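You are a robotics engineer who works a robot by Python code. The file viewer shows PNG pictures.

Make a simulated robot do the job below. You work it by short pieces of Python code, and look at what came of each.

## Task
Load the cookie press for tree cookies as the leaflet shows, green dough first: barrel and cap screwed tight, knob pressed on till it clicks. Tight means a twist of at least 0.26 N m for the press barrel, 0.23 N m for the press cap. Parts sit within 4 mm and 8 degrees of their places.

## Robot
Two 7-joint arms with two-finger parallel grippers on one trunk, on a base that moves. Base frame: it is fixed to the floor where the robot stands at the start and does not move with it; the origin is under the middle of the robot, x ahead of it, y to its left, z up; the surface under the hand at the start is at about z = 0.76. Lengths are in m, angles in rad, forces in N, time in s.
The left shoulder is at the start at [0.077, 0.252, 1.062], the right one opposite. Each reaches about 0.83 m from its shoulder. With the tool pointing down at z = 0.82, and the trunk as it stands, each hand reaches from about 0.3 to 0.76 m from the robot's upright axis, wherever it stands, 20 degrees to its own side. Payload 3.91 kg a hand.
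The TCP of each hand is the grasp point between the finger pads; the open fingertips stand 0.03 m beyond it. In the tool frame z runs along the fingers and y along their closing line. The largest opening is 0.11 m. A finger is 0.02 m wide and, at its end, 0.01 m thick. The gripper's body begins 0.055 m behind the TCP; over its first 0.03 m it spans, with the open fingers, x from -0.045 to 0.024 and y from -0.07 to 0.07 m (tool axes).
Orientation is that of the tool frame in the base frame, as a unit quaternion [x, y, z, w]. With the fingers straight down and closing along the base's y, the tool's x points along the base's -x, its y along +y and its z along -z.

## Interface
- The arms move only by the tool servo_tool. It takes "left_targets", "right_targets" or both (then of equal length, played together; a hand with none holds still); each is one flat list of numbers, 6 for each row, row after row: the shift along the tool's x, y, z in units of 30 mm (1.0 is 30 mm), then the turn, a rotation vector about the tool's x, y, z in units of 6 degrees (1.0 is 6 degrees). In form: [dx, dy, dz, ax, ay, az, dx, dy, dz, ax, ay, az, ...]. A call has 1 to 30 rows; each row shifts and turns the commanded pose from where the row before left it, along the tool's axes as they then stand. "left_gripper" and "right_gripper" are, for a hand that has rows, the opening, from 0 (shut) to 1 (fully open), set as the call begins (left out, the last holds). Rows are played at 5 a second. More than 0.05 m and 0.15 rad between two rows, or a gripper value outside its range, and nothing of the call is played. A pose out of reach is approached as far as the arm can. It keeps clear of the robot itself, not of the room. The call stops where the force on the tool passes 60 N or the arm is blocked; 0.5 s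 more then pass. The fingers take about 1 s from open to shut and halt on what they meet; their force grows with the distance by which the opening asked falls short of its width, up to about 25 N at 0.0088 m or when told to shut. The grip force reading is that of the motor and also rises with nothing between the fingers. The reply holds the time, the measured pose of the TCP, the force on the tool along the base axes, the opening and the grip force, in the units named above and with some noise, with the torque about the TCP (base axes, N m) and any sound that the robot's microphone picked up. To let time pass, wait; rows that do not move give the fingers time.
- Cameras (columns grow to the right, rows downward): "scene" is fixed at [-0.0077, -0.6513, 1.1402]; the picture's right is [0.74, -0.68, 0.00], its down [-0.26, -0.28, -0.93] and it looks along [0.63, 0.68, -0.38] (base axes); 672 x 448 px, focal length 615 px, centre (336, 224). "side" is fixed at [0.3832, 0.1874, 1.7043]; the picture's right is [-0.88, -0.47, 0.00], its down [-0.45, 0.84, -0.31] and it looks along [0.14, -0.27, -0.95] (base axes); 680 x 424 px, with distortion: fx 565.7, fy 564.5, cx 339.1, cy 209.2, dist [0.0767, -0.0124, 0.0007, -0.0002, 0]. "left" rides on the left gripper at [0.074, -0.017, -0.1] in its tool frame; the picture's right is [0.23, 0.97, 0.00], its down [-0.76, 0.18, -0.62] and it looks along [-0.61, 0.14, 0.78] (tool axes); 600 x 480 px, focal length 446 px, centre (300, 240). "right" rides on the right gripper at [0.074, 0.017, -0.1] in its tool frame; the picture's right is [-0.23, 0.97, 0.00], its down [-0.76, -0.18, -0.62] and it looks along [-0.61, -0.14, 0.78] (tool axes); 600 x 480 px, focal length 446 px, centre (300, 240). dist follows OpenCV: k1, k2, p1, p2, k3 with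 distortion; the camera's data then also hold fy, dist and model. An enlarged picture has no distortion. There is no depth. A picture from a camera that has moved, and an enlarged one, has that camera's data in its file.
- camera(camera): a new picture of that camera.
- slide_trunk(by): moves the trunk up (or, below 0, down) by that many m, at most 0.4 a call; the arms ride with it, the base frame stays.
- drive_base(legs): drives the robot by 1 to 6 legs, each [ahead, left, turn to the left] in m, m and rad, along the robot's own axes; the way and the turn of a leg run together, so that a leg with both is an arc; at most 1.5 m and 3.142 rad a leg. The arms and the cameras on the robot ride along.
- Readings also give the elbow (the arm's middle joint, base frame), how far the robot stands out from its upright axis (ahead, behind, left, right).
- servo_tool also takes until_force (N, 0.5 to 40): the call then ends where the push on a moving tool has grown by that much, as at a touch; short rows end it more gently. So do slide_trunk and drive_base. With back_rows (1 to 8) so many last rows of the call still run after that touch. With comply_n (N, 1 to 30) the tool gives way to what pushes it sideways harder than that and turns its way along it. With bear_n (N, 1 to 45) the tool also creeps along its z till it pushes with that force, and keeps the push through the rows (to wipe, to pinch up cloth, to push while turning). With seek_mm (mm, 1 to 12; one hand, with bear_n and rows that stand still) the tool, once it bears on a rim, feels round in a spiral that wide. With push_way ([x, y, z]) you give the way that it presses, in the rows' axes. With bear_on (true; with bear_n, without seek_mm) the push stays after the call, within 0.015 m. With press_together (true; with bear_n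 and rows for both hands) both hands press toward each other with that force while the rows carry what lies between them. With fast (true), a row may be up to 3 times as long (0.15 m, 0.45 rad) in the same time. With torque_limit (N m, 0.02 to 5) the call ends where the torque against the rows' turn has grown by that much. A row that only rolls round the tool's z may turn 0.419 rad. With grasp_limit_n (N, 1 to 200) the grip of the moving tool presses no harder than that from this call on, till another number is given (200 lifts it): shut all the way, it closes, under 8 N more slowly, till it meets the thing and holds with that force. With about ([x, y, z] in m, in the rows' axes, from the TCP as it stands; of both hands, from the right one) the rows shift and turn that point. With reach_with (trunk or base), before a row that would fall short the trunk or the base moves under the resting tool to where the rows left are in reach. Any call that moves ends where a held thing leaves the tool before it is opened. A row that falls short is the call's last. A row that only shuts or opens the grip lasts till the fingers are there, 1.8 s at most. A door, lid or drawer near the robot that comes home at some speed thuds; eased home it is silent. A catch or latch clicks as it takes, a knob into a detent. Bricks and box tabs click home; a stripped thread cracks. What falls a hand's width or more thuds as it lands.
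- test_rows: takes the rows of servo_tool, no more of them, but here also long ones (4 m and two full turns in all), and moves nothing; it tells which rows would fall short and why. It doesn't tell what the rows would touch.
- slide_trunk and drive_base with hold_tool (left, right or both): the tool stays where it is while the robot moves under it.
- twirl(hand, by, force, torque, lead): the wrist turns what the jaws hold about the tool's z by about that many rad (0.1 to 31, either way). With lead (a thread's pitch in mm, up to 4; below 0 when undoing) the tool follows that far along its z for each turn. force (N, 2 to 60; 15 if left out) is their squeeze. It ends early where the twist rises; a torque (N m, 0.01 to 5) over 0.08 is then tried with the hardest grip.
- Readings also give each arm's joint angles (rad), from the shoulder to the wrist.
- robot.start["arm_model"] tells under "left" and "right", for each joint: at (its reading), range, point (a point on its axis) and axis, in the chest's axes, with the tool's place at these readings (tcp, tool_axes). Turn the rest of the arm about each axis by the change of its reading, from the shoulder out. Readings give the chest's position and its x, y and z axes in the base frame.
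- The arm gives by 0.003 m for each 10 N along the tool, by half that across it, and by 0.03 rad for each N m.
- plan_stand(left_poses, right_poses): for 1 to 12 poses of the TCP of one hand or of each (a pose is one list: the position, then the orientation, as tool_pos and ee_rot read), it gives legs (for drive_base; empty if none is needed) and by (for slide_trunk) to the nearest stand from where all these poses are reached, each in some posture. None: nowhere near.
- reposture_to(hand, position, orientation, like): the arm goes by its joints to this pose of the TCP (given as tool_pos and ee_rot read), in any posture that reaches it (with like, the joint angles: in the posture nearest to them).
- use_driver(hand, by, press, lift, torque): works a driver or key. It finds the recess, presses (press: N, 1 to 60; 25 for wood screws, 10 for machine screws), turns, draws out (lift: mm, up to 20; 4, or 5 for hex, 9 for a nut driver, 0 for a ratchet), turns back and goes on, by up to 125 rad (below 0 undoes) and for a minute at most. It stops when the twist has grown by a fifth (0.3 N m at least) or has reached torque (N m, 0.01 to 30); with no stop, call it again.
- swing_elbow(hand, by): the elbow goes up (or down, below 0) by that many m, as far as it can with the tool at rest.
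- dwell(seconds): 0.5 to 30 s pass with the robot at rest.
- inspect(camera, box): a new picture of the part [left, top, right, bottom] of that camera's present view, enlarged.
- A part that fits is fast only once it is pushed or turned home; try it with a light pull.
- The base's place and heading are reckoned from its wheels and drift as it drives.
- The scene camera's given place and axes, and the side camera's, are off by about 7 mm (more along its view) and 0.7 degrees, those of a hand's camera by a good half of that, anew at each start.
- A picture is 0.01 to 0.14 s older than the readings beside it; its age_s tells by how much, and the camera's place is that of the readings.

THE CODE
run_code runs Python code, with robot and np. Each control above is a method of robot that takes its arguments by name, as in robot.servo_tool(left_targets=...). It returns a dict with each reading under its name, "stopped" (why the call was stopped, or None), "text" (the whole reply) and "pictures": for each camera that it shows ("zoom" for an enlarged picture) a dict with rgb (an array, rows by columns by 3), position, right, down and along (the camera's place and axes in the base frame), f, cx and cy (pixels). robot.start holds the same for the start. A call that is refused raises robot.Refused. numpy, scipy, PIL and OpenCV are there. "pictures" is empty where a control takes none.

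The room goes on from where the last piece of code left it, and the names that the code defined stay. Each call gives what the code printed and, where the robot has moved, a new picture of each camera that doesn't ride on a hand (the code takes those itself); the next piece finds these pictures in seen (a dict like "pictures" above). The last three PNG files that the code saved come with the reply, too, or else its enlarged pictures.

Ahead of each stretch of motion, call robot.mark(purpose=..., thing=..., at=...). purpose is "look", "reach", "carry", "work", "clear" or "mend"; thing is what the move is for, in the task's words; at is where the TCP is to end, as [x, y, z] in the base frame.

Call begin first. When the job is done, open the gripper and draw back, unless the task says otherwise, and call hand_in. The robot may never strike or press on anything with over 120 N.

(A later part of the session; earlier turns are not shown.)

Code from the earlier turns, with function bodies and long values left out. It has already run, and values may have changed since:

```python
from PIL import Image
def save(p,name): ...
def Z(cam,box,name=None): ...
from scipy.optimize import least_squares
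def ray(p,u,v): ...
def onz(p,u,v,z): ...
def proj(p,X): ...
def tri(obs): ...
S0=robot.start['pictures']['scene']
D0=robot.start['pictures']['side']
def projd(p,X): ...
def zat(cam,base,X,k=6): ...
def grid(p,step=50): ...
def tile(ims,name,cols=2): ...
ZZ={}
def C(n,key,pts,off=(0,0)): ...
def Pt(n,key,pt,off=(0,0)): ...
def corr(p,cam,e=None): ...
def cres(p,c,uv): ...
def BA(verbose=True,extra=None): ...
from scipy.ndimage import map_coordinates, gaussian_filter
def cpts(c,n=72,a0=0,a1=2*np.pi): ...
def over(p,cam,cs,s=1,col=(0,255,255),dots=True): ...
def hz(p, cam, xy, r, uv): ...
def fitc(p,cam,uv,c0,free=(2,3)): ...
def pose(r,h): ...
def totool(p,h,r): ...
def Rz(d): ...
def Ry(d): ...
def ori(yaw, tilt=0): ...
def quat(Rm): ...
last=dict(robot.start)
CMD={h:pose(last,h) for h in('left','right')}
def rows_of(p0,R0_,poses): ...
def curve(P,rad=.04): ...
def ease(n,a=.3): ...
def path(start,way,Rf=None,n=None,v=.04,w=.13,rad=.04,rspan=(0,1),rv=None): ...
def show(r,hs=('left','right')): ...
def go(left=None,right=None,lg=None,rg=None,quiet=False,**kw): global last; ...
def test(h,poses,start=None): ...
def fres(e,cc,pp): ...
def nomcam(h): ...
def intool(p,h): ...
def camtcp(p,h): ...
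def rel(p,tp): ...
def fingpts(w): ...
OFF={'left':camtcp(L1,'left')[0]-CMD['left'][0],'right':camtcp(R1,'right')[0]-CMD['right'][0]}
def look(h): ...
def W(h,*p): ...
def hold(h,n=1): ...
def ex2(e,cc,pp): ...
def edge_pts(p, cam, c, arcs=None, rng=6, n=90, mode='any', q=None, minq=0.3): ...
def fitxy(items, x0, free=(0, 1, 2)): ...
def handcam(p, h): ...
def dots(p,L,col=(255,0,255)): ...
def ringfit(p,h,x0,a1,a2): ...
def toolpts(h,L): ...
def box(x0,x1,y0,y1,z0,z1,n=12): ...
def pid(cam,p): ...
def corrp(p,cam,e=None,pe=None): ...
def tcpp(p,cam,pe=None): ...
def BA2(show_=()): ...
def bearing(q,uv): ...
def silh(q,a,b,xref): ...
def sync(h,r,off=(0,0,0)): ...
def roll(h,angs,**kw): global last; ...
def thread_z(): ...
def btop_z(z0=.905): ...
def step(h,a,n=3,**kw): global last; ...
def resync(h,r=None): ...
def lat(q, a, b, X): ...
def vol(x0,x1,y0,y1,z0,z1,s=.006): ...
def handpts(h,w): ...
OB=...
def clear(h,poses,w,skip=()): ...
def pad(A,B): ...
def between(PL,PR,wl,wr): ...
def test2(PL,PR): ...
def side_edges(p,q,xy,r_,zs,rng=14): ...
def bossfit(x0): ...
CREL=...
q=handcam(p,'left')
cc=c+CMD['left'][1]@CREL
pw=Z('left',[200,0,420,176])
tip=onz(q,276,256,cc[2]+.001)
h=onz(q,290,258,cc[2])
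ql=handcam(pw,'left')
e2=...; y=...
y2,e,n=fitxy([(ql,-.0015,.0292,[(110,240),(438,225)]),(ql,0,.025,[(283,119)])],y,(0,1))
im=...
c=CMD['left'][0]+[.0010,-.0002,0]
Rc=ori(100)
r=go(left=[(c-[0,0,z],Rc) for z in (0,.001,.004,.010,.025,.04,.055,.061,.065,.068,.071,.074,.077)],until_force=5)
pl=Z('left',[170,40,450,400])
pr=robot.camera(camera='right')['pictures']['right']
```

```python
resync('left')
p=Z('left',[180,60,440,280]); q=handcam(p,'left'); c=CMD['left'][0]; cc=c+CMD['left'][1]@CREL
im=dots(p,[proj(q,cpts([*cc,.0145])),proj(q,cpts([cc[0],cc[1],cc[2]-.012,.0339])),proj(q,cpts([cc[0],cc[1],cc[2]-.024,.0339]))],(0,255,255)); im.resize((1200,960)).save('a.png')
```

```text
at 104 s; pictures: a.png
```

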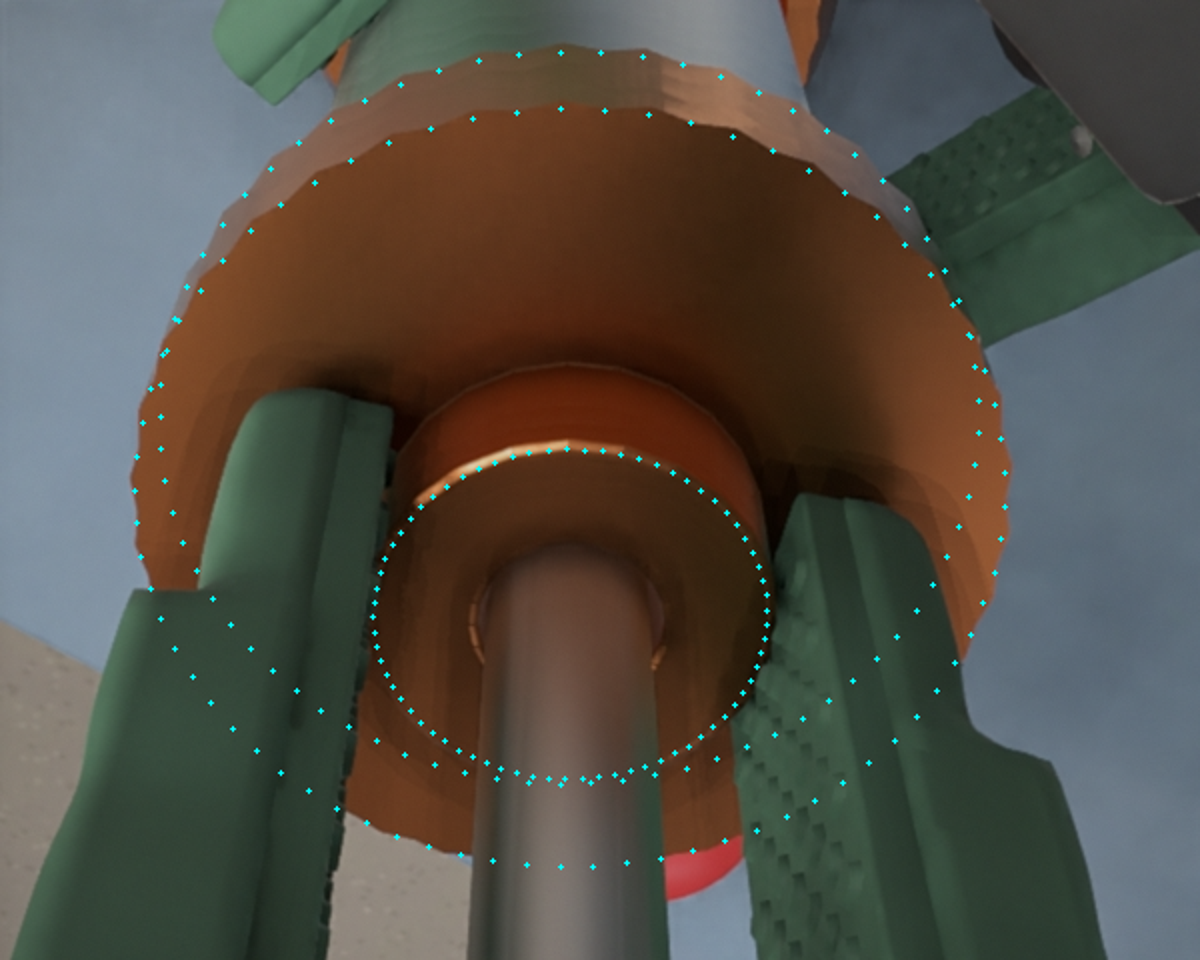

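```python
robot.mark(purpose='work',thing='press cap',at=[.5705,.0187,0.941])
r=roll('left',[.1,.2]+[.27]*14+[.25,.22,.2,.18,.16,.14,.1],bear_n=5,torque_limit=.13,about=[-.0007,0,0],grasp_limit_n=14)
L27=look('left'); pl=Z('left',[170,40,450,400]); save(pl,'a.png')
```

```text
t 108.7 stopped None
left [0.569  0.0207 0.9439] err mm [0. 0. 0.] deg [-0.22  0.05 -0.  ] F [0.1, 0.0, 4.9] M [0.08, 0.02, 0.05] w 0.0296 gf 16.1 q [2.157, 0.162, -1.358, 1.281, 1.527, -1.782, -2.461]
right [0.5647 0.0082 0.8387] err mm [-1.   0.1  0.1] deg [-0.27 -0.03  0.12] F [-2.1, 0.1, -0.4] M [0.08, -0.05, -0.15] w 0.0518 gf 18.7 q [2.115, 0.562, -1.95, 1.754, -1.969, 0.08, -2.831]
yaw 154.93005044260252
["left joints allow a turn about the tool's z of: [0.524, -5.411]"]
left camTCP [0.5689 0.0182 0.9439] OFF [-0.1 -2.5 -0. ] rot err [-0.23 -0.06  0.01]
at 109 s; pictures: scene, side, a.png
```

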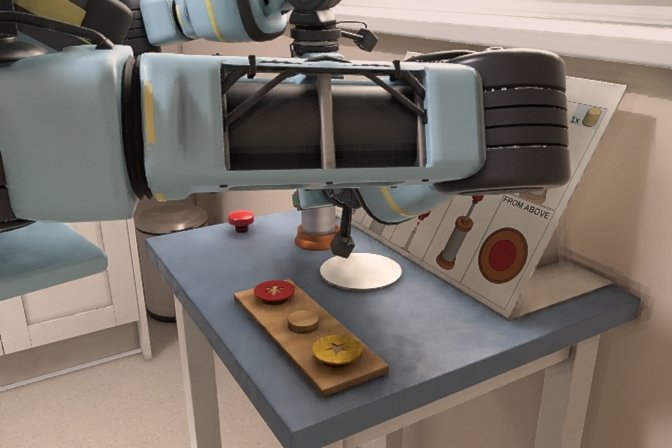

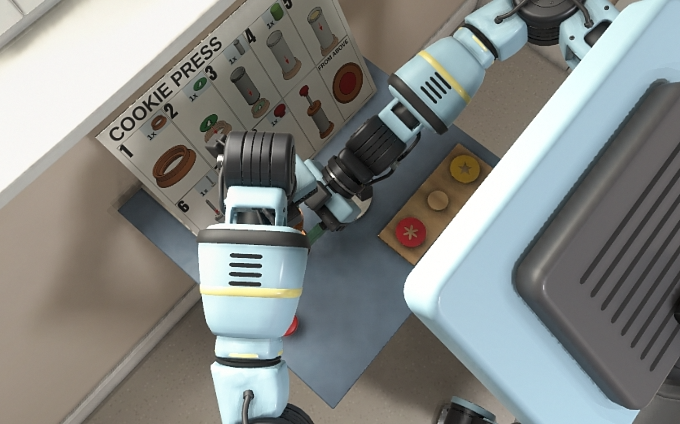

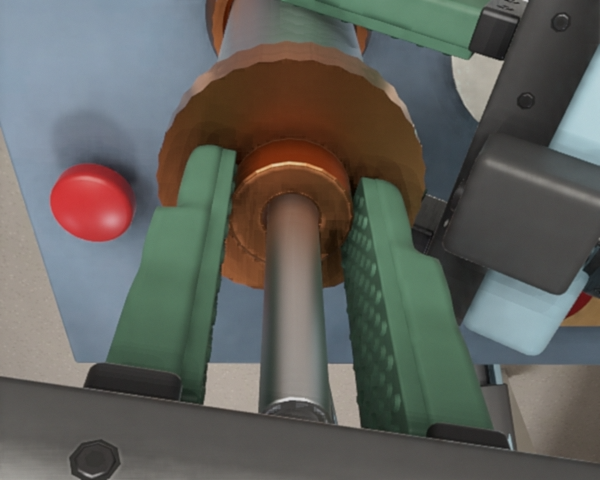

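```python
def back(h,angs,up,w):
    global last
    rows=[0,0,-up/.03,0,0,0]
    for a in angs: rows+=[0,0,0,0,0,float(a/np.radians(6))]
    r=robot.servo_tool(**{h+'_targets':rows,h+'_gripper':w/.11}); last=r
    p,Rm=pose(r,h); yaw=np.degrees(np.arctan2(-Rm[1,0],-Rm[0,0])); CMD[h]=(p,ori(yaw)); show(r,[h]); return r
r=back('left',[-.15,-.3]+[-.405]*11+[-.3,-.15],.003,.041)
pl=Z('left',[170,40,450,400]); save(pl,'a.png')
x,im=bossfit(CMD['left'][0]-[0,0,.023])
```

```text
t 112.2 stopped None
left [0.5693 0.0202 0.9442] err mm [0. 0. 0.] deg [-0.09  0.07 -0.  ] F [-1.1, 0.6, -0.3] M [0.01, -0.02, 0.0] w 0.0414 gf 0.0 q [2.154, 0.157, -1.342, 1.276, 1.517, -1.796, 2.889]
boss rel [  0.244    0.0058 -21.1929] 0.62 43
at 112 s; pictures: scene, side, a.png
```

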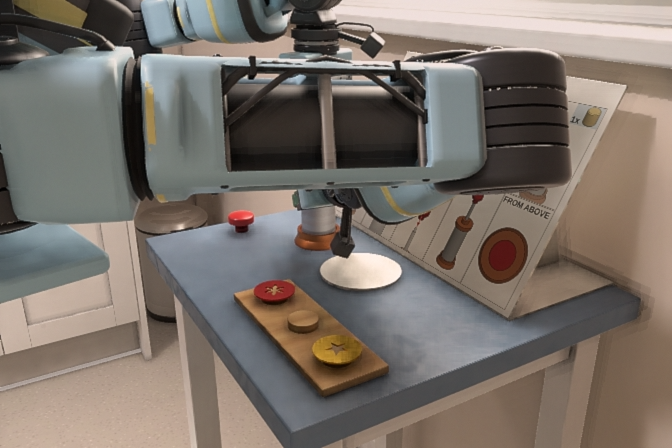

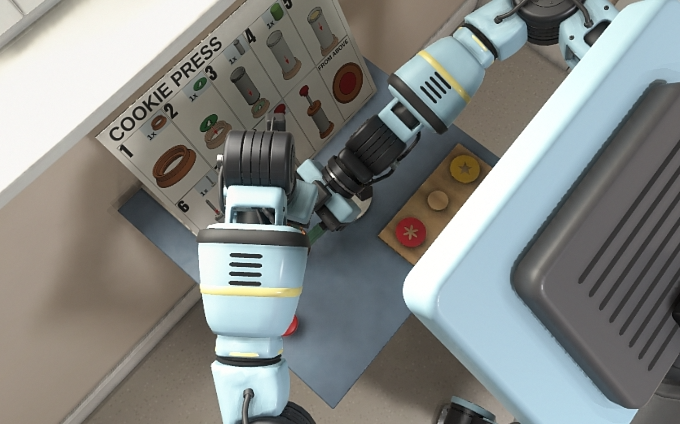

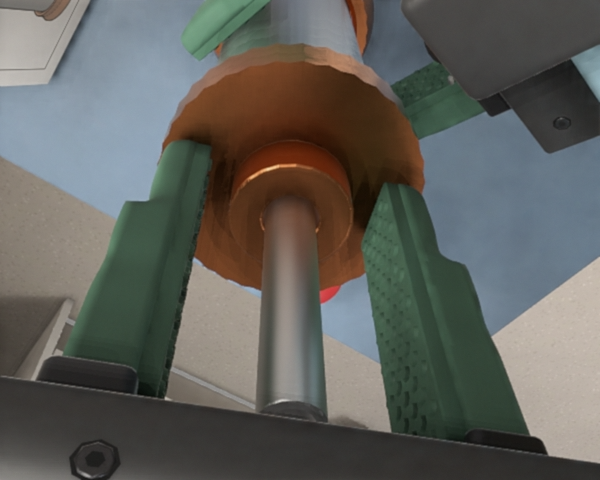

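```python
r=go(left=hold('left'),lg=0,grasp_limit_n=16)
r=roll('left',[.08,.15]+[.19]*27+[.12],bear_n=3,torque_limit=.13,about=[-.0004,0,0])
pl=Z('left',[170,40,450,400]); save(pl,'a.png')
```

```text
t 113.1 stopped None
left [0.5692 0.0202 0.9441] err mm [-0.1  0.  -0.1] deg [0.07 0.09 0.16] F [0.0, 0.0, 0.6] M [0.0, 0.0, 0.03] w 0.0292 gf 13.8 q [2.154, 0.157, -1.342, 1.276, 1.517, -1.796, 2.89]
t 119.5 stopped None
left [0.5699 0.0186 0.9412] err mm [0. 0. 0.] deg [0.03 0.11 0.  ] F [0.4, -0.5, 3.2] M [-0.02, 0.01, 0.05] w 0.0274 gf 14.6 q [2.119, 0.148, -1.299, 1.274, 1.471, -1.822, -2.601]
right [0.5647 0.0082 0.8387] err mm [-1.   0.1  0.1] deg [-0.27 -0.03  0.12] F [-0.3, -0.3, -0.2] M [-0.04, -0.03, -0.02] w 0.0518 gf 19.0 q [2.119, 0.564, -1.95, 1.756, -1.969, 0.082, -2.829]
yaw 147.36958263647526
["left joints allow a turn about the tool's z of: [0.349, -5.585]"]
at 120 s; pictures: scene, side, a.png
```

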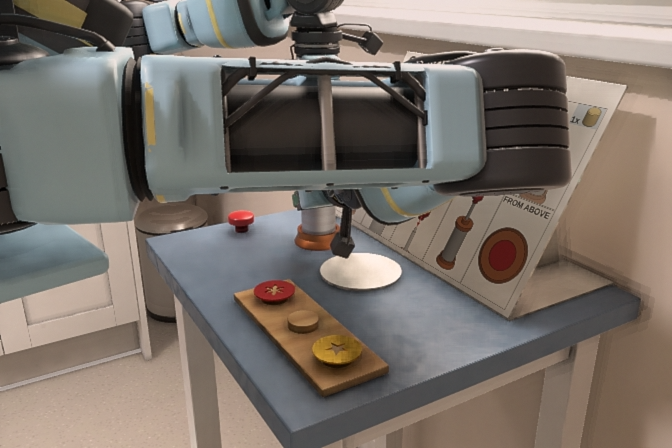

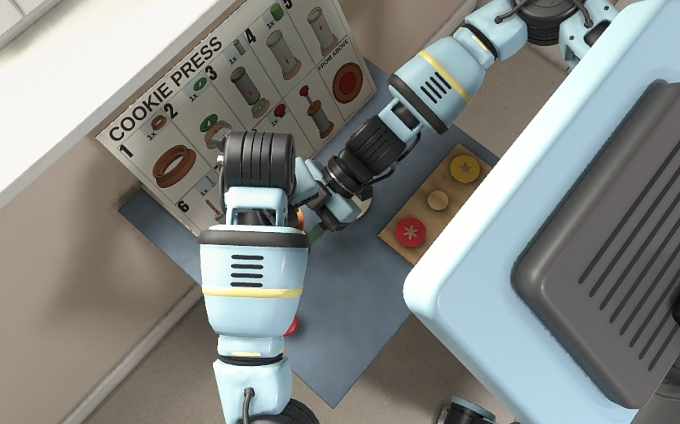

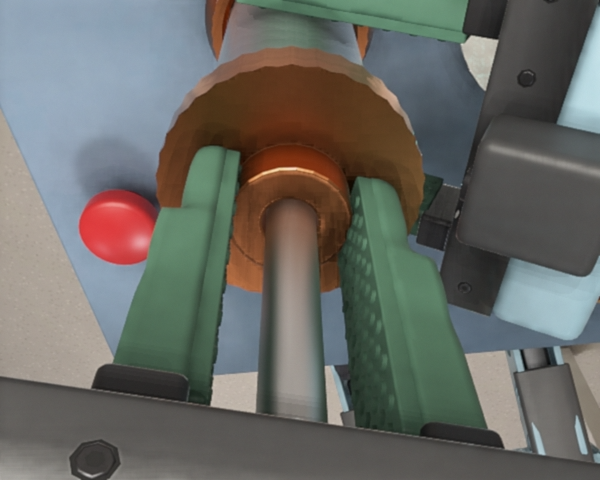

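```python
r=back('left',[-.15,-.3]+[-.4]*9+[-.3,-.15],.0035,.041)
x,im=bossfit(CMD['left'][0]-[0,0,.023]); print('boss top z',x[2])
pl=Z('left',[170,40,450,400]); tile([pl['rgb'],im],'a.png')
```

```text
t 122.7 stopped None
left [0.5703 0.0195 0.9416] err mm [0. 0. 0.] deg [ 0.26 -0.02  0.  ] F [-0.5, -0.1, 0.5] M [0.03, 0.02, -0.02] w 0.0414 gf 0.1 q [2.171, 0.157, -1.365, 1.269, 1.536, -1.785, 1.908]
boss rel [ -0.9792  -0.1989 -23.1694] 0.65 50
boss top z 0.9184305685406826
at 123 s; pictures: scene, side, a.png
```

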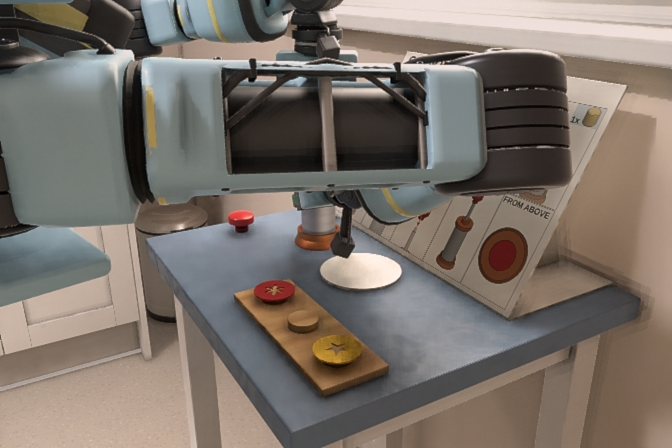

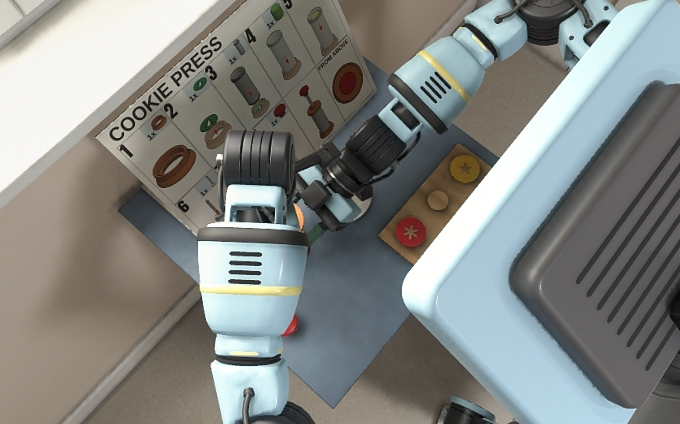

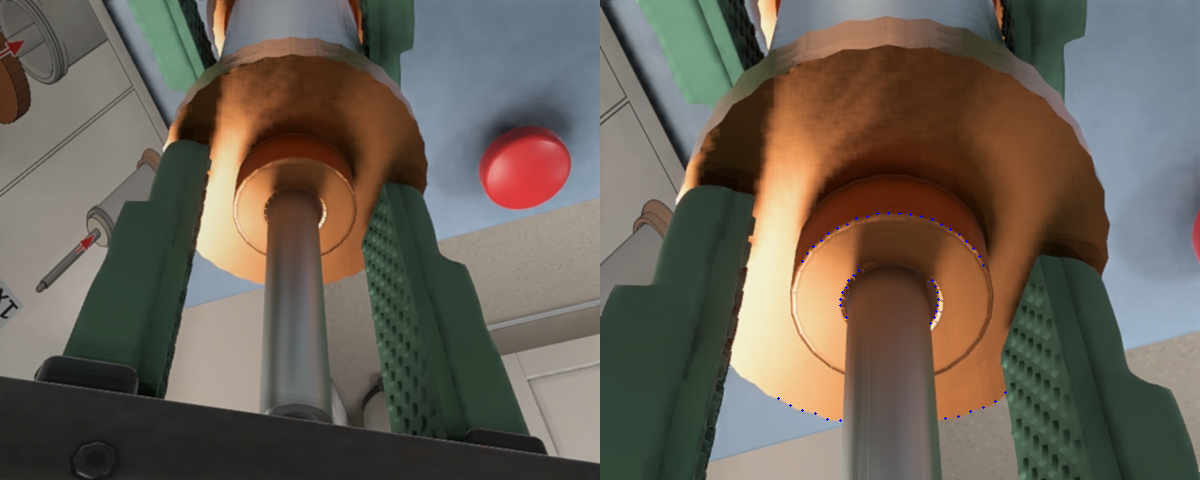

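```python
r=go(left=[(CMD['left'][0]+[-.0006,0,0],CMD['left'][1])]*2,lg=0,grasp_limit_n=25)
rows=[]
for a in [.05,.08]+[.1]*28: rows+=[0,0,float(.003*a/2/np.pi/.03),0,0,float(a/np.radians(6))]
r=robot.servo_tool(left_targets=rows,torque_limit=.15); last=r
p,Rm=pose(r,'left'); yaw=np.degrees(np.arctan2(-Rm[1,0],-Rm[0,0])); CMD['left']=(p,ori(yaw)); show(r); print(yaw,[l for l in r['text'].split('\n') if not l.startswith(('left_','right_','clock','trunk','robot x','stands','chest'))])
```

```text
t 123.5 stopped None
left [0.5704 0.02   0.943 ] err mm [0.7 0.5 1.4] deg [ 0.26 -0.02 -0.47] F [2.5, -0.3, 0.3] M [0.02, -0.04, 0.03] w 0.0284 gf 24.9 q [2.171, 0.159, -1.363, 1.276, 1.534, -1.785, 1.904]
t 127.8 stopped stopped in row 20 (left hand): the torque grew by the amount asked; the commanded pose is now the measured one
left [0.5703 0.0188 0.9421] err mm [0. 0. 0.] deg [-0.15 -0.31  0.  ] F [0.5, -0.3, 0.4] M [-0.01, 0.03, 0.02] w 0.0284 gf 24.9 q [2.15, 0.161, -1.356, 1.285, 1.517, -1.778, 0.197]
right [0.565  0.0081 0.8387] err mm [-0.7 -0.   0.1] deg [-0.24 -0.13 -0.04] F [0.4, -0.2, 1.1] M [0.09, 0.07, -0.01] w 0.0518 gf 18.6 q [2.103, 0.565, -1.939, 1.754, -1.977, 0.087, -2.829]
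-52.823160302291754 ["left joints allow a turn about the tool's z of: [3.142, -2.793]", 'stopped in row 20 (left hand): the torque grew by the amount asked; the commanded pose is now the measured one']
at 128 s; pictures: scene, side
```

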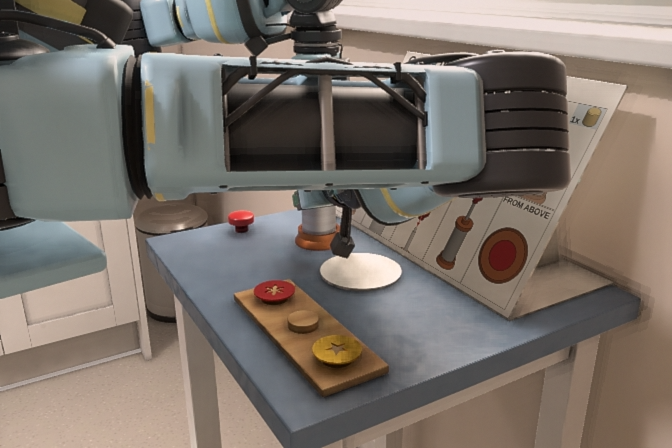

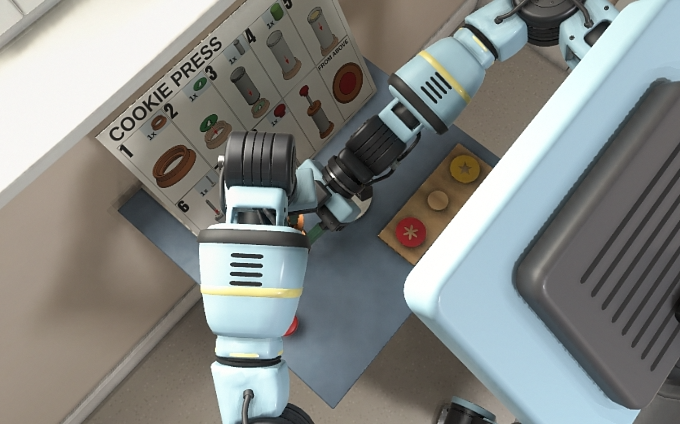

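```python
r=step('left',.035,2)
for i in range(6):
    if r['left_torque'][2]>.33: break
    r=step('left',.03,2)
pl=Z('left',[170,40,450,400]); save(pl,'a.png')
```

```text
-54.0 R [0.03, 0.09, -0.24] [-1.9, 1.3, -0.1] L [-0.02, 0.01, 0.28] [0.5, 0.1, 0.7] 24.7 None []
-55.54 R [-0.07, -0.01, -0.28] [-3.5, 1.8, 0.1] L [-0.07, -0.09, 0.28] [1.7, -1.0, -0.2] 25.1 None []
-57.74 R [-0.03, 0.01, -0.19] [-2.4, 1.3, -0.2] L [-0.05, -0.06, 0.18] [2.5, -0.4, 0.3] 25.2 None []
-59.23 R [0.07, -0.01, -0.25] [-2.6, -0.1, 1.7] L [-0.02, 0.04, 0.32] [1.3, -1.3, 0.4] 25.0 None []
-60.77 R [0.07, 0.04, -0.27] [-2.2, 0.5, 0.5] L [-0.03, -0.04, 0.36] [1.2, -1.2, -0.4] 25.4 None []
at 131 s; pictures: scene, side, a.png
```

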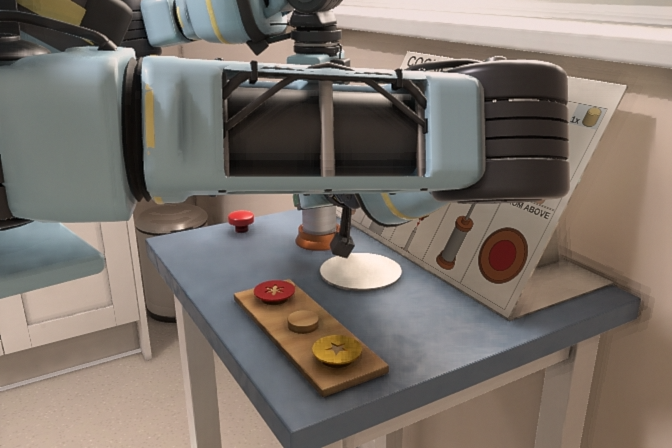

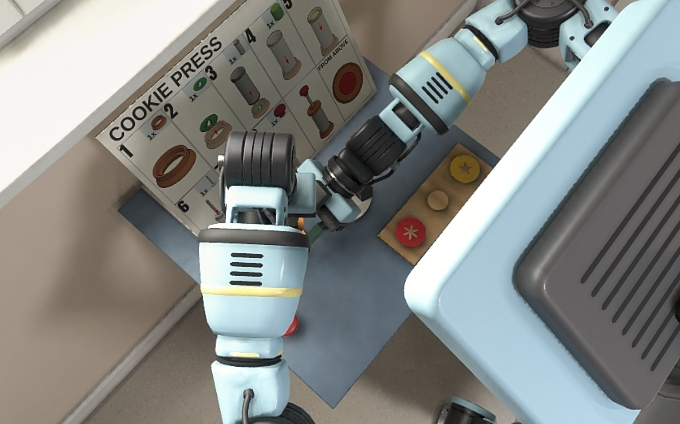

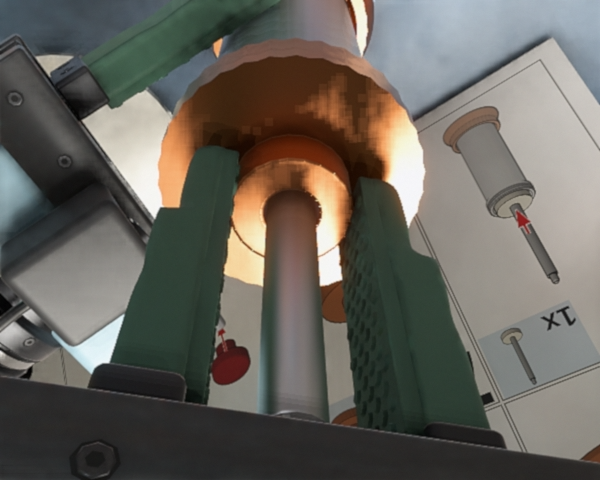

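```python
def mean_t(n=4):
    A=[]
    for i in range(n):
        r=robot.dwell(seconds=.5); A.append(r['left_torque']+r['right_torque']+r['left_wrist_force']+r['right_wrist_force'])
    A=np.array(A); print('Mz L',A[:,2],'R',A[:,5],'FL',A[:,6:9].mean(0),'FR',A[:,9:].mean(0)); return A.mean(0)
m=mean_t(3)
```

```text
Mz L [0.31 0.35 0.32] R [-0.31 -0.24 -0.26] FL [ 1.0333 -0.8333 -0.1667] FR [-2.6667  0.5     0.3   ]
at 133 s; pictures: scene, side
```

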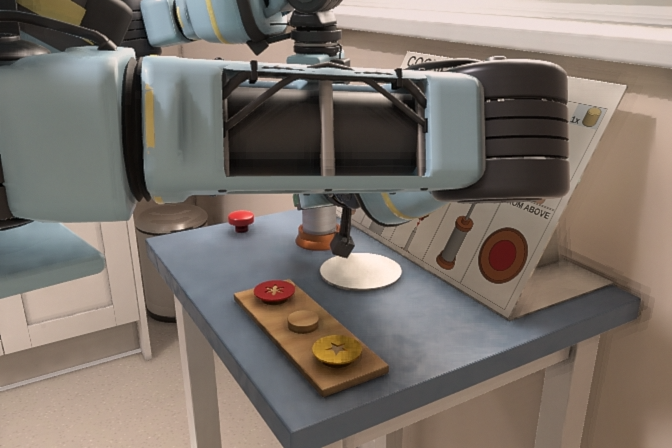

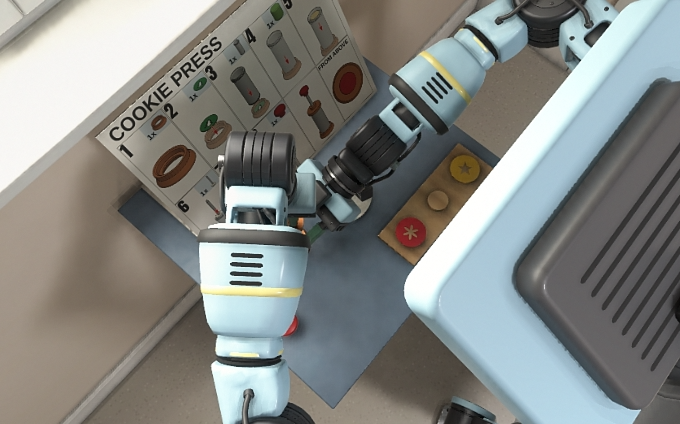

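```python
r=step('left',.03,4)
```

```text
-62.83 R [0.03, -0.04, -0.3] [-2.3, 1.1, 0.2] L [-0.02, -0.12, 0.32] [2.2, -0.6, 0.3] 24.7 None []
at 134 s; pictures: scene, side
```

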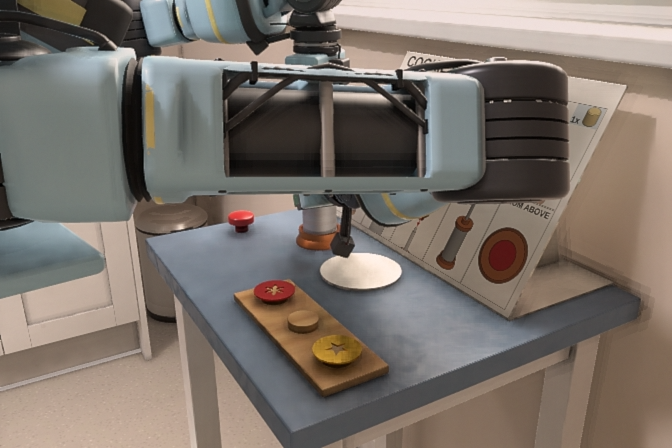

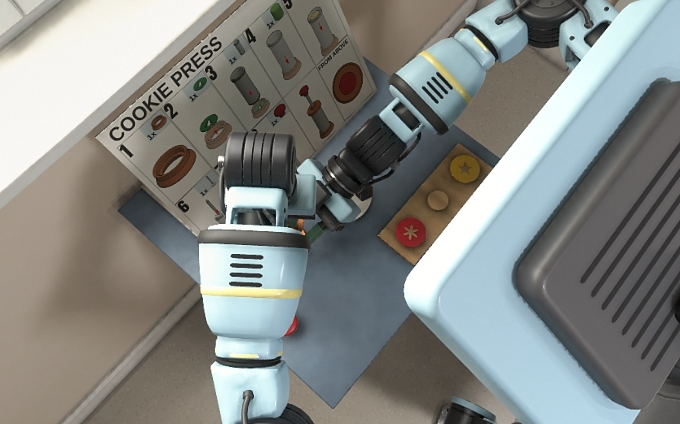

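```python
pl2=Z('left',[170,40,450,400])
def rimprof(p,zrel,arc):
    q=corr(intool(p,'left'),'left'); im=gaussian_filter(p['rgb'].astype(float),(.6,.6,0))
    an=np.radians(np.arange(arc[0],arc[1],.25)); rs=np.arange(.0315,.0365,.00005); out=[]
    for a in an:
        uv=proj(q,np.stack([rs*np.cos(a),rs*np.sin(a),np.full(len(rs),zrel)],1)); pr_=np.stack([map_coordinates(im[:,:,k],[uv[:,1],uv[:,0]],order=1) for k in range(3)],1)
        g=gaussian_filter(np.linalg.norm(np.gradient(pr_,axis=0),axis=1),2); w=np.maximum(g-.6*g.max(),0); out.append((rs*w).sum()/w.sum())
    out=np.array(out); return np.degrees(an),(out-gaussian_filter(out,30))*1e3
for arc in((-45,45),(125,160),(200,230)):
    ph=[]
    for p_ in(pl,pl2):
        a,o=rimprof(p_,.0355,arc); best=max(range(24,44,2),key=lambda n:abs((o*np.exp(1j*n*np.radians(a))).sum())); ph.append([(n,round(np.degrees(np.angle((o*np.exp(1j*n*np.radians(a))).sum()))/n,2)) for n in(best,32)])
    print(arc,ph)
tile([pl['rgb'],pl2['rgb']],'a.png')
A=np.array(Image.fromarray(pl['rgb']).crop((150,20,440,300)).resize((870,840),Image.BICUBIC));B=np.array(Image.fromarray(pl2['rgb']).crop((150,20,440,300)).resize((870,840),Image.BICUBIC))
Image.fromarray(np.stack([A.mean(2),B.mean(2),B.mean(2)],2).astype(np.uint8)).save('b.png')
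```

```text
(-45, 45) [[(36, np.float64(-1.14)), (32, np.float64(-3.61))], [(36, np.float64(-1.92)), (32, np.float64(-4.23))]]
(125, 160) [[(42, np.float64(-3.63)), (32, np.float64(-0.18))], [(24, np.float64(-2.68)), (32, np.float64(-0.45))]]
(200, 230) [[(34, np.float64(-0.64)), (32, np.float64(-2.43))], [(36, np.float64(0.31)), (32, np.float64(-3.3))]]
at 134 s; pictures: a.png, b.png
```

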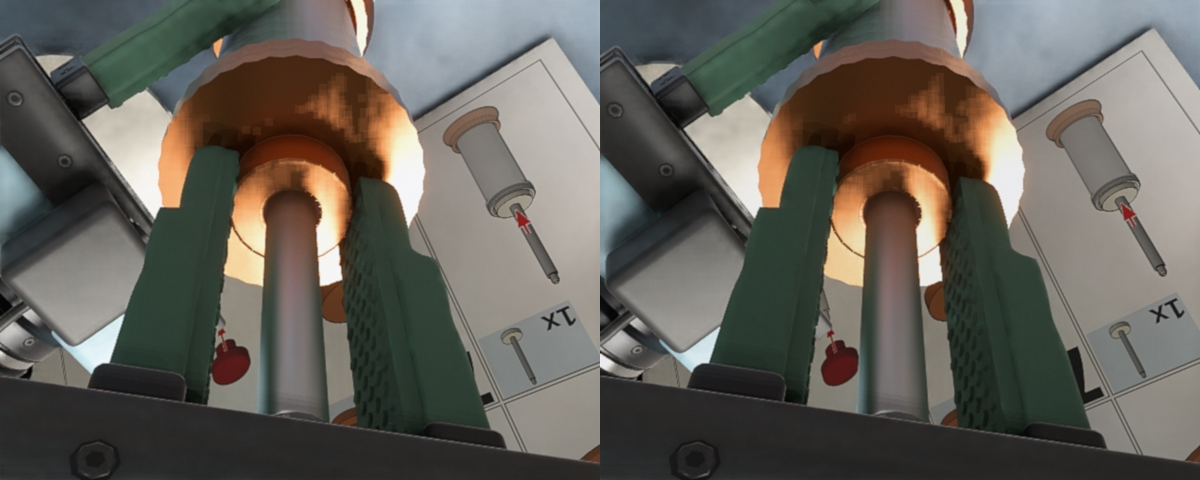

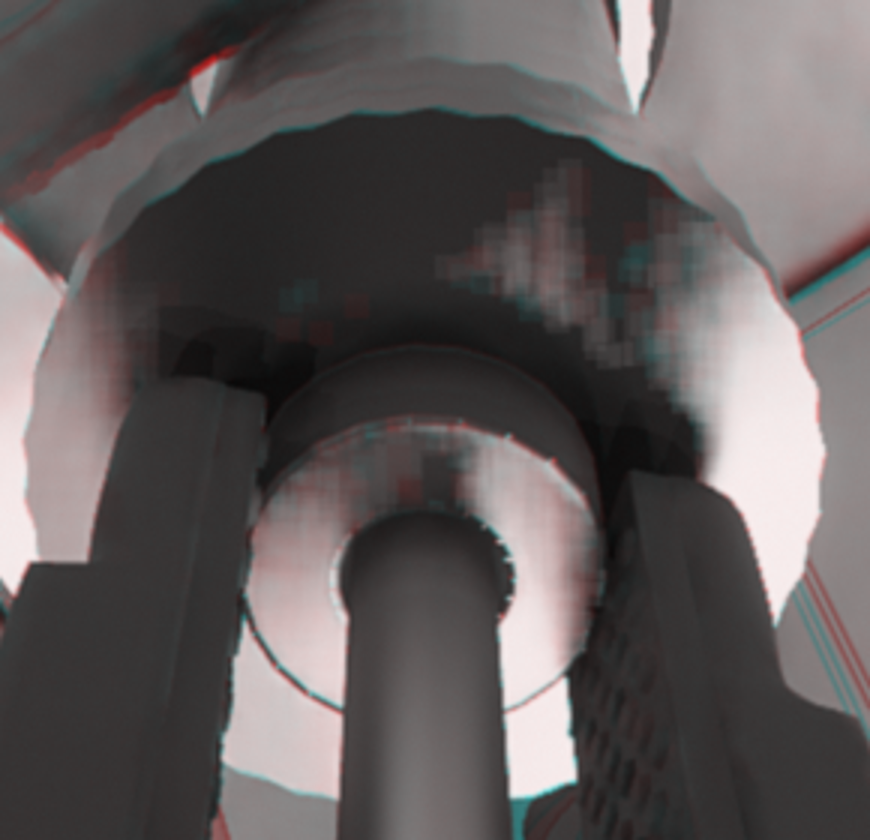

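```python
qs=corr(ZZ['knob','scene'],'scene'); qd=corr(ZZ['knob','side'],'side')
def kf(v):
    x,y,z,r_=v
    return np.r_[cres(qs,[x,y,z,r_],np.array([(251,232),(408,224),(330,266)],float)),cres(qd,[x,y,z+.003,r_],np.array([(260,209),(417,209)],float)),cres(qd,[x,y,z,r_],np.array([(339,290)],float))]
s=least_squares(kf,[.511,.139,.775,.022],x_scale=1e-3); KN=s.x; print('head bottom',KN,np.round(s.fun,1))
print('stem bottom',fitc(ZZ['knob','scene'],'scene',[(293,293),(373,291),(333,305)],[*KN[:2],.761,.011]))
print('head side top',fitc(ZZ['knob','scene'],'scene',[(250,208),(407,202)],[*KN[:2],.783,KN[3]],(2,)), fitc(ZZ['knob','scene'],'scene',[(330,173)],[*KN[:2],.785,.017],(2,)))
OB['capb']=[.5705,.0187,.906,.034]; OB['bossb']=[.5705,.0187,.918,.015]
for k in('cap','boss'): OB.pop(k,None)
OB['knob']=[KN[0],KN[1],.789,.0225]
resync('left'); c=CMD['left'][0]; OFF['left']=np.array([-.001,-.0008,.001])
P=hold('left',1)+path(CMD['left'],[c+[0,0,.022],W('left',KN[0],KN[1],.965),W('left',KN[0],KN[1],.803)],ori(-60),rad=.035,v=.033)
cl=clear('left',P[1:],.06); bt=between(P,[CMD['right']],.06,.052); t=robot.test_rows(left_targets=rows_of(*CMD['left'],P))['text']; print(len(P),cl,bt,t)
print([clear('left',[p_],.06)['rod'] for p_ in P])
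```

```text
head bottom [0.5064 0.1364 0.7772 0.0213] [ 2.4  0.2  1.6 -0.2 -1.1 -1.4]
stem bottom (array([0.5064, 0.1364, 0.7616, 0.011 ]), array([ 0.5, -0.8,  0.5]))
head side top (array([0.5064, 0.1364, 0.7847, 0.0213]), array([ 0.7, -1.2])) (array([0.5064, 0.1364, 0.7888, 0.017 ]), array([-0.]))
13 {'barrel': 0.015, 'rod': 0.01, 'knob': 0.006, 'red': 0.185, 'capb': 0.013, 'bossb': 0.015, 'table': 0.011, 'leaflet': 0.111} [0.009 0.015 0.032 0.052 0.078 0.1   0.114 0.1   0.088 0.084 0.067 0.055 0.052] every row is in reach
[0.003, 0.01, 0.022, 0.025, 0.032, 0.057, 0.079, 0.082, 0.074, 0.073, 0.073, 0.073, 0.073]
at 134 s; pictures: scene, side
```

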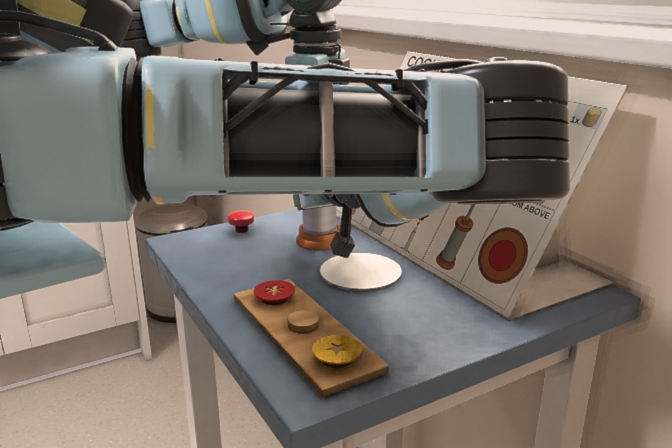

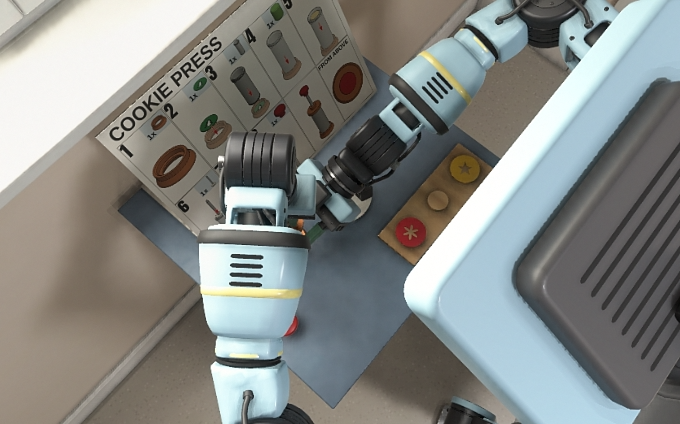

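```python
robot.mark(purpose='reach',thing='knob',at=[float(KN[0]),float(KN[1]),0.803])
r=go(left=P,lg=.06); show(r,['right']); L28=look('left')
pl=Z('left',[190,90,430,282]); pd=zat('side',D0,[.57,.019,.94],6); ps=zat('scene',S0,[KN[0],KN[1],.785],6); ps2=zat('scene',S0,[.57,.019,.88],2.5)
tile([pl['rgb'],pd['rgb'],ps['rgb'],ps2['rgb']],'a.png')
```

```text
t 137.3 stopped None
left [0.5071 0.138  0.8031] err mm [-0.3  0.8  1.1] deg [ 0.26 -0.02 -0.51] F [0.9, 0.5, 0.4] M [0.0, 0.02, 0.0] w 0.0604 gf 0.0 q [1.939, 0.59, -1.513, 1.785, 1.396, -1.557, 0.136]
t 137.3 stopped None
right [0.5643 0.0072 0.8394] err mm [-1.4 -0.9  0.8] deg [-0.29 -0.16  0.04] F [0.7, -1.8, 0.3] M [0.06, 0.06, 0.01] w 0.0514 gf 18.4 q [2.101, 0.565, -1.937, 1.752, -1.979, 0.087, -2.831]
left camTCP [0.5063 0.1373 0.8027] OFF [-1.1  0.   0.7] rot err [ 0.13 -0.04 -0.57]
at 137 s; pictures: scene, side, a.png
```

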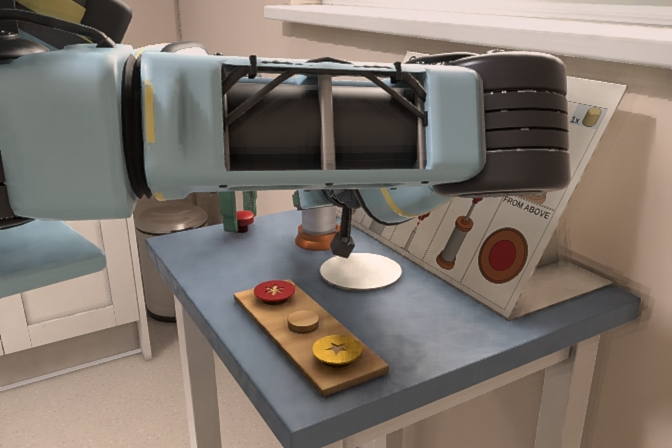

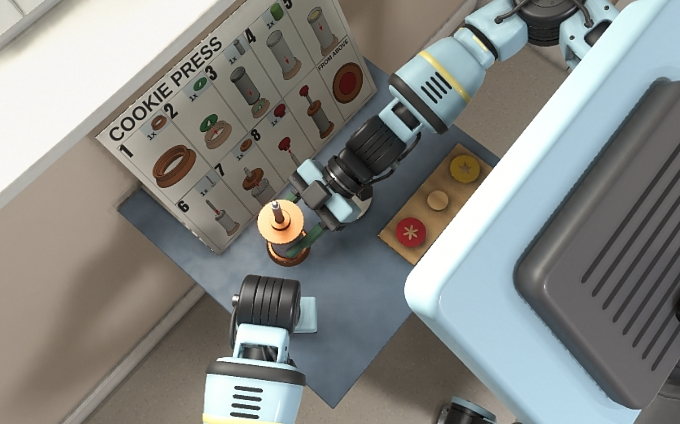

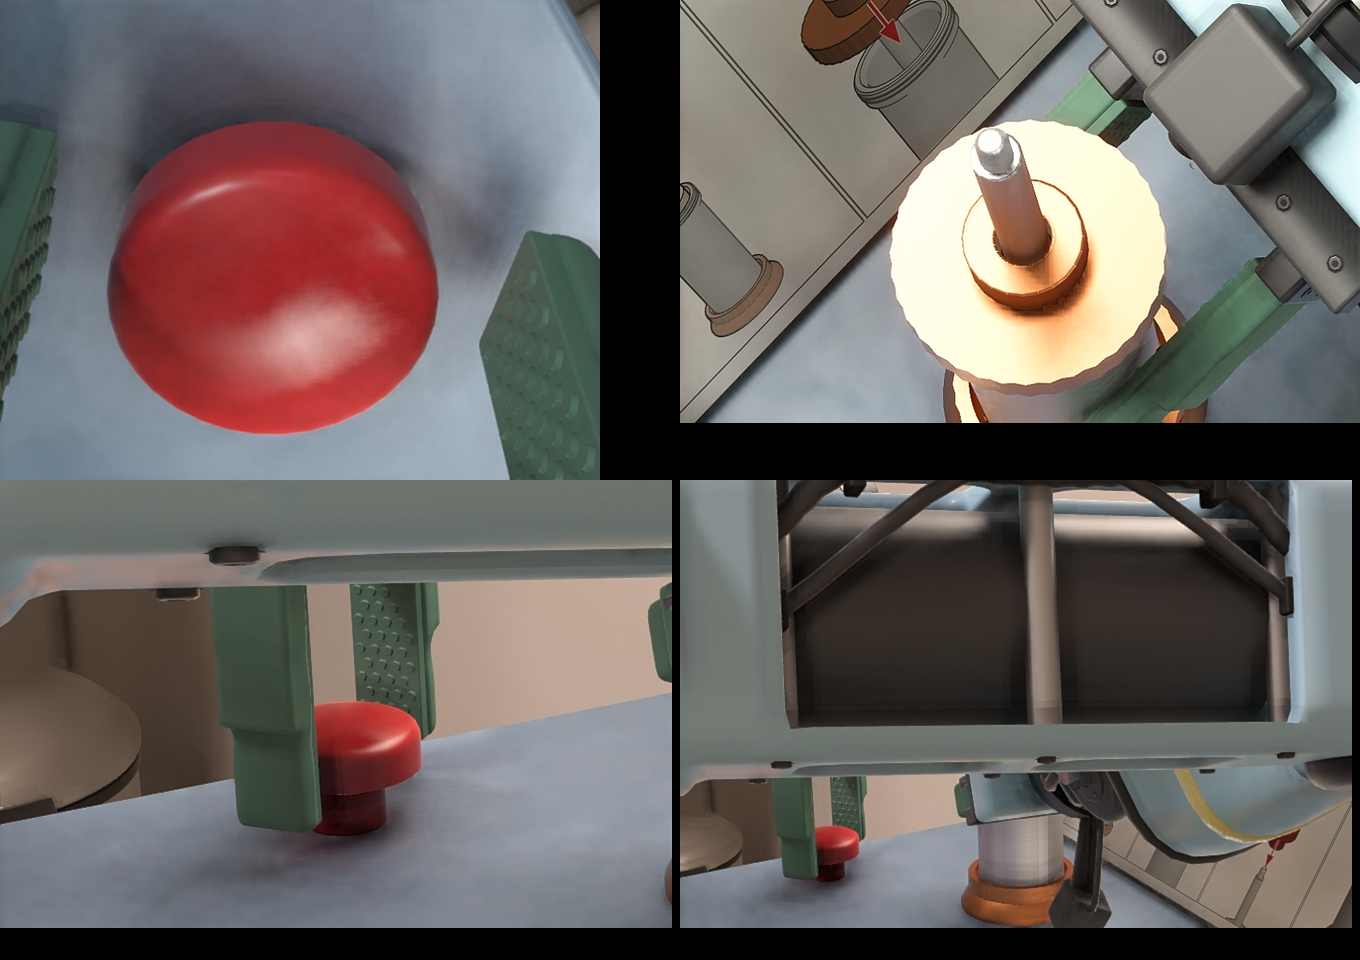

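```python
ql=handcam(pl,'left'); c=CMD['left'][0]
def knobfit(q,near,l_,r_,x0,free=(0,1)):
    return fitxy([(q,-.0075,.0215,[near]),(q,0,.0215,[l_,r_])],x0,free)
print(knobfit(ql,(272,121),(108,295),(438,290),c-[0,0,.0185],(0,1,2))[0]-c)
x,e,n=knobfit(ql,(272,121),(108,295),(438,290),c-[0,0,.0180]); print('knob',(x-c)*1e3,e)
qd=corr(pd,'side'); TIP=onz(qd,315,144,.9944); print('tip',TIP)
y=np.array([.5705,.0187,.9058])
for rng in(8,4):
    e2=edge_pts(pd,'side',[*y,.0339],[(270,215)],rng=rng,mode=(-1,-1,-1)); y,e,n=fitxy([(qd,0,.0339,e2)],y,(0,1))
print('cap',y,e,n); CAPXY=y[:2].copy()
r=go(left=hold('left'),lg=0,grasp_limit_n=25) if np.linalg.norm((x-c)[:2])<.002 else None
pl=Z('left',[190,90,430,282]); ps=zat('scene',S0,[KN[0],KN[1],.785],6); tile([pl['rgb'],ps['rgb']],'a.png')
```

```text
[ 0.0014 -0.0036 -0.0231]
knob [ -0.2633  -1.837  -18.    ] 6.29
tip [0.5698 0.0185 0.9944]
cap [0.5712 0.0181 0.9058] 0.52 77
t 138.4 stopped None
left [0.5055 0.139  0.8027] err mm [-1.9  1.8  0.7] deg [ 0.26 -0.02 -0.51] F [-0.2, -0.3, 0.2] M [0.02, -0.01, 0.0] w 0.0404 gf 24.6 q [1.939, 0.59, -1.513, 1.785, 1.396, -1.559, 0.136]
at 138 s; pictures: scene, side, a.png
```

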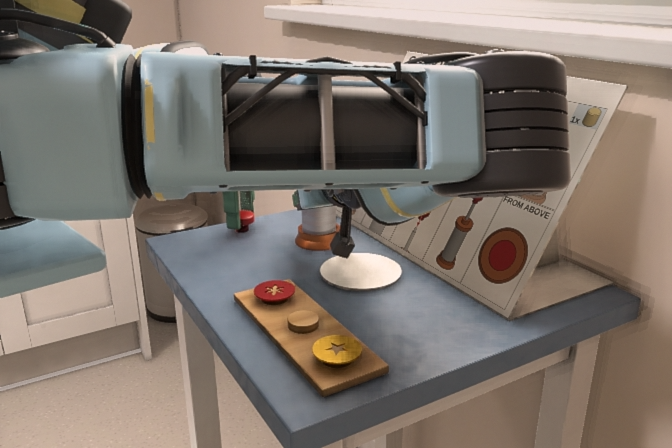

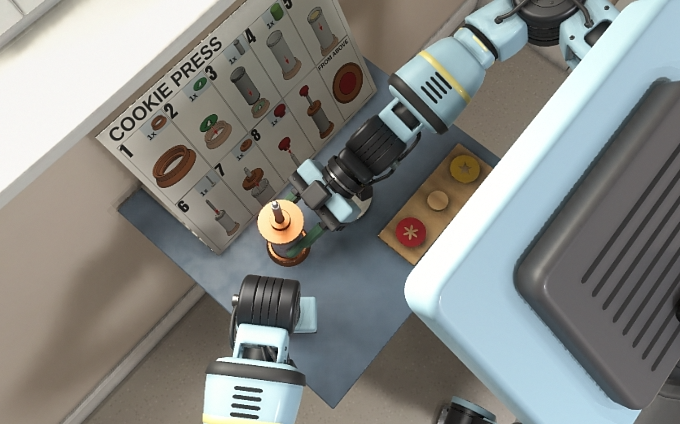

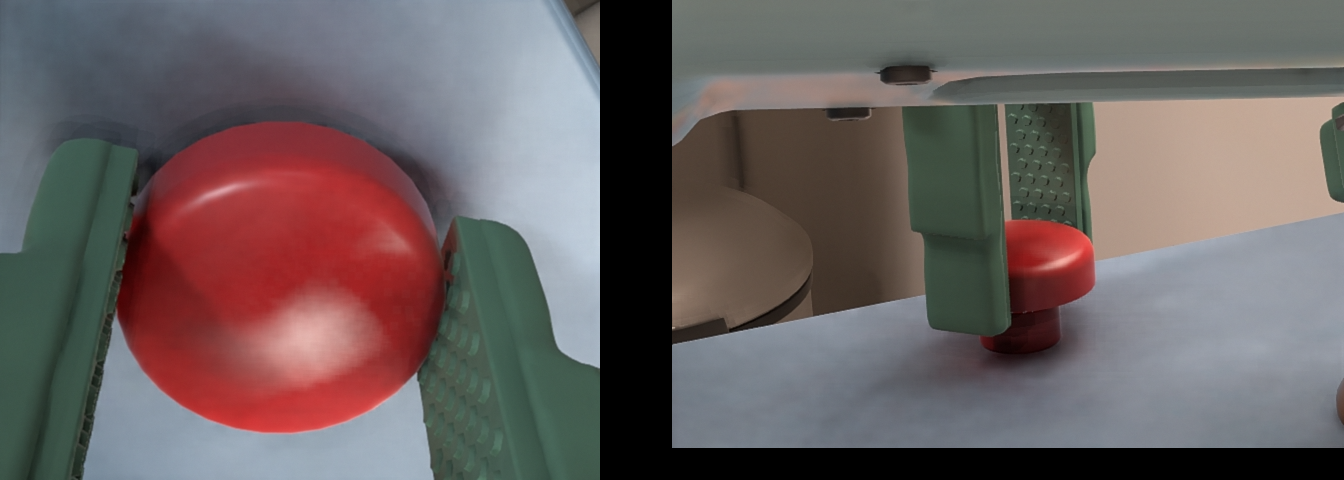

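```python
resync('left'); ql=handcam(pl,'left'); c=CMD['left'][0]
for r_ in(.0207,.021):
    x,e,n=fitxy([(ql,-.0075,r_,[(282,121)]),(ql,0,r_,[(117,295),(446,290)]),(ql,.001,r_-.0005,[(283,433)])],c-[0,0,.018]); print(r_,CMD['left'][1].T@(x-c)*1e3,e)
    x,e,n=fitxy([(ql,-.0075,r_,[(282,121)]),(ql,0,r_,[(117,295),(446,290)]),(ql,.001,r_-.0005,[(283,433)])],c-[0,0,.018],(0,1)); print(r_,CMD['left'][1].T@(x-c)*1e3,e)
# scene: finger pair's middle against the knob's stem
qs=corr(ps,'scene')
print('stem',lat(qs,(310,338),(389,336),KN)*1e3,'fingers',lat(qs,(231,110),(423,110),KN)*1e3)
```

```text
0.0207 [-0.548  -0.2105 17.9324] 1.33
0.0207 [-0.5768 -0.2039 17.9975] 1.28
0.021 [-1.6228  0.0494 19.6267] 1.32
0.021 [-0.814  -0.1301 17.9968] 2.21
stem 0.5082291776278628 fingers -1.255043595584015
at 138 s; pictures: none, as the robot has not moved
```

```python
KREL=np.array([-.0012,0,.0185]); Rf=ori(-60); OFF['left']=np.array([.0003,-.001,.0008])
tg=TIP[:2]-(Rf@KREL)[:2]; c=CMD['left'][0]
P=path(CMD['left'],[[c[0],c[1],1.0],[.53,.09,1.075],W('left',*tg,1.071)],Rf,rad=.06,v=.035)
kp=np.array([p+Q@KREL for p,Q in P]); print(np.round(np.hypot(kp[:,0]-.57,kp[:,1]-.0185),3),np.round(kp[:,2]-.0235-.9944,3))
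cl=clear('left',P,.041,('knob',)); t=robot.test_rows(left_targets=rows_of(*CMD['left'],P))['text']; print(len(P),cl,t)
if t.startswith('every') and cl['rod']>.015:
    robot.mark(purpose='carry',thing='knob',at=[float(tg[0]),float(tg[1]),1.036])
    r=go(left=P); L29=look('left')
    pl=Z('left',[220,10,400,154]); ps=zat('scene',S0,[.57,.019,1.02],6); tile([L29['rgb'],pl['rgb'],ps['rgb']],'a.png')
```

```text
[0.136 0.136 0.136 0.136 0.136 0.135 0.132 0.122 0.106 0.081 0.051 0.024 0.007 0.001] [-0.228 -0.21  -0.184 -0.152 -0.12  -0.087 -0.055 -0.024  0.004  0.025  0.034  0.035  0.034  0.034]
14 {'barrel': 0.055, 'rod': 0.048, 'red': 0.189, 'capb': 0.05, 'bossb': 0.067, 'table': 0.018, 'leaflet': 0.122} every row is in reach
t 141.5 stopped None
left [0.5715 0.019  1.0689] err mm [ 2.6 -1.5 -1.3] deg [-0.14  0.21  0.25] F [0.4, -0.1, -0.9] M [-0.01, -0.02, 0.03] w 0.0404 gf 25.1 q [2.491, 0.103, -1.511, 1.068, 1.845, -1.817, -0.031]
left camTCP [0.5707 0.0184 1.0697] OFF [ 1.8 -2.1 -0.5] rot err [-0.27  0.22  0.23]
at 142 s; pictures: scene, side, a.png
```

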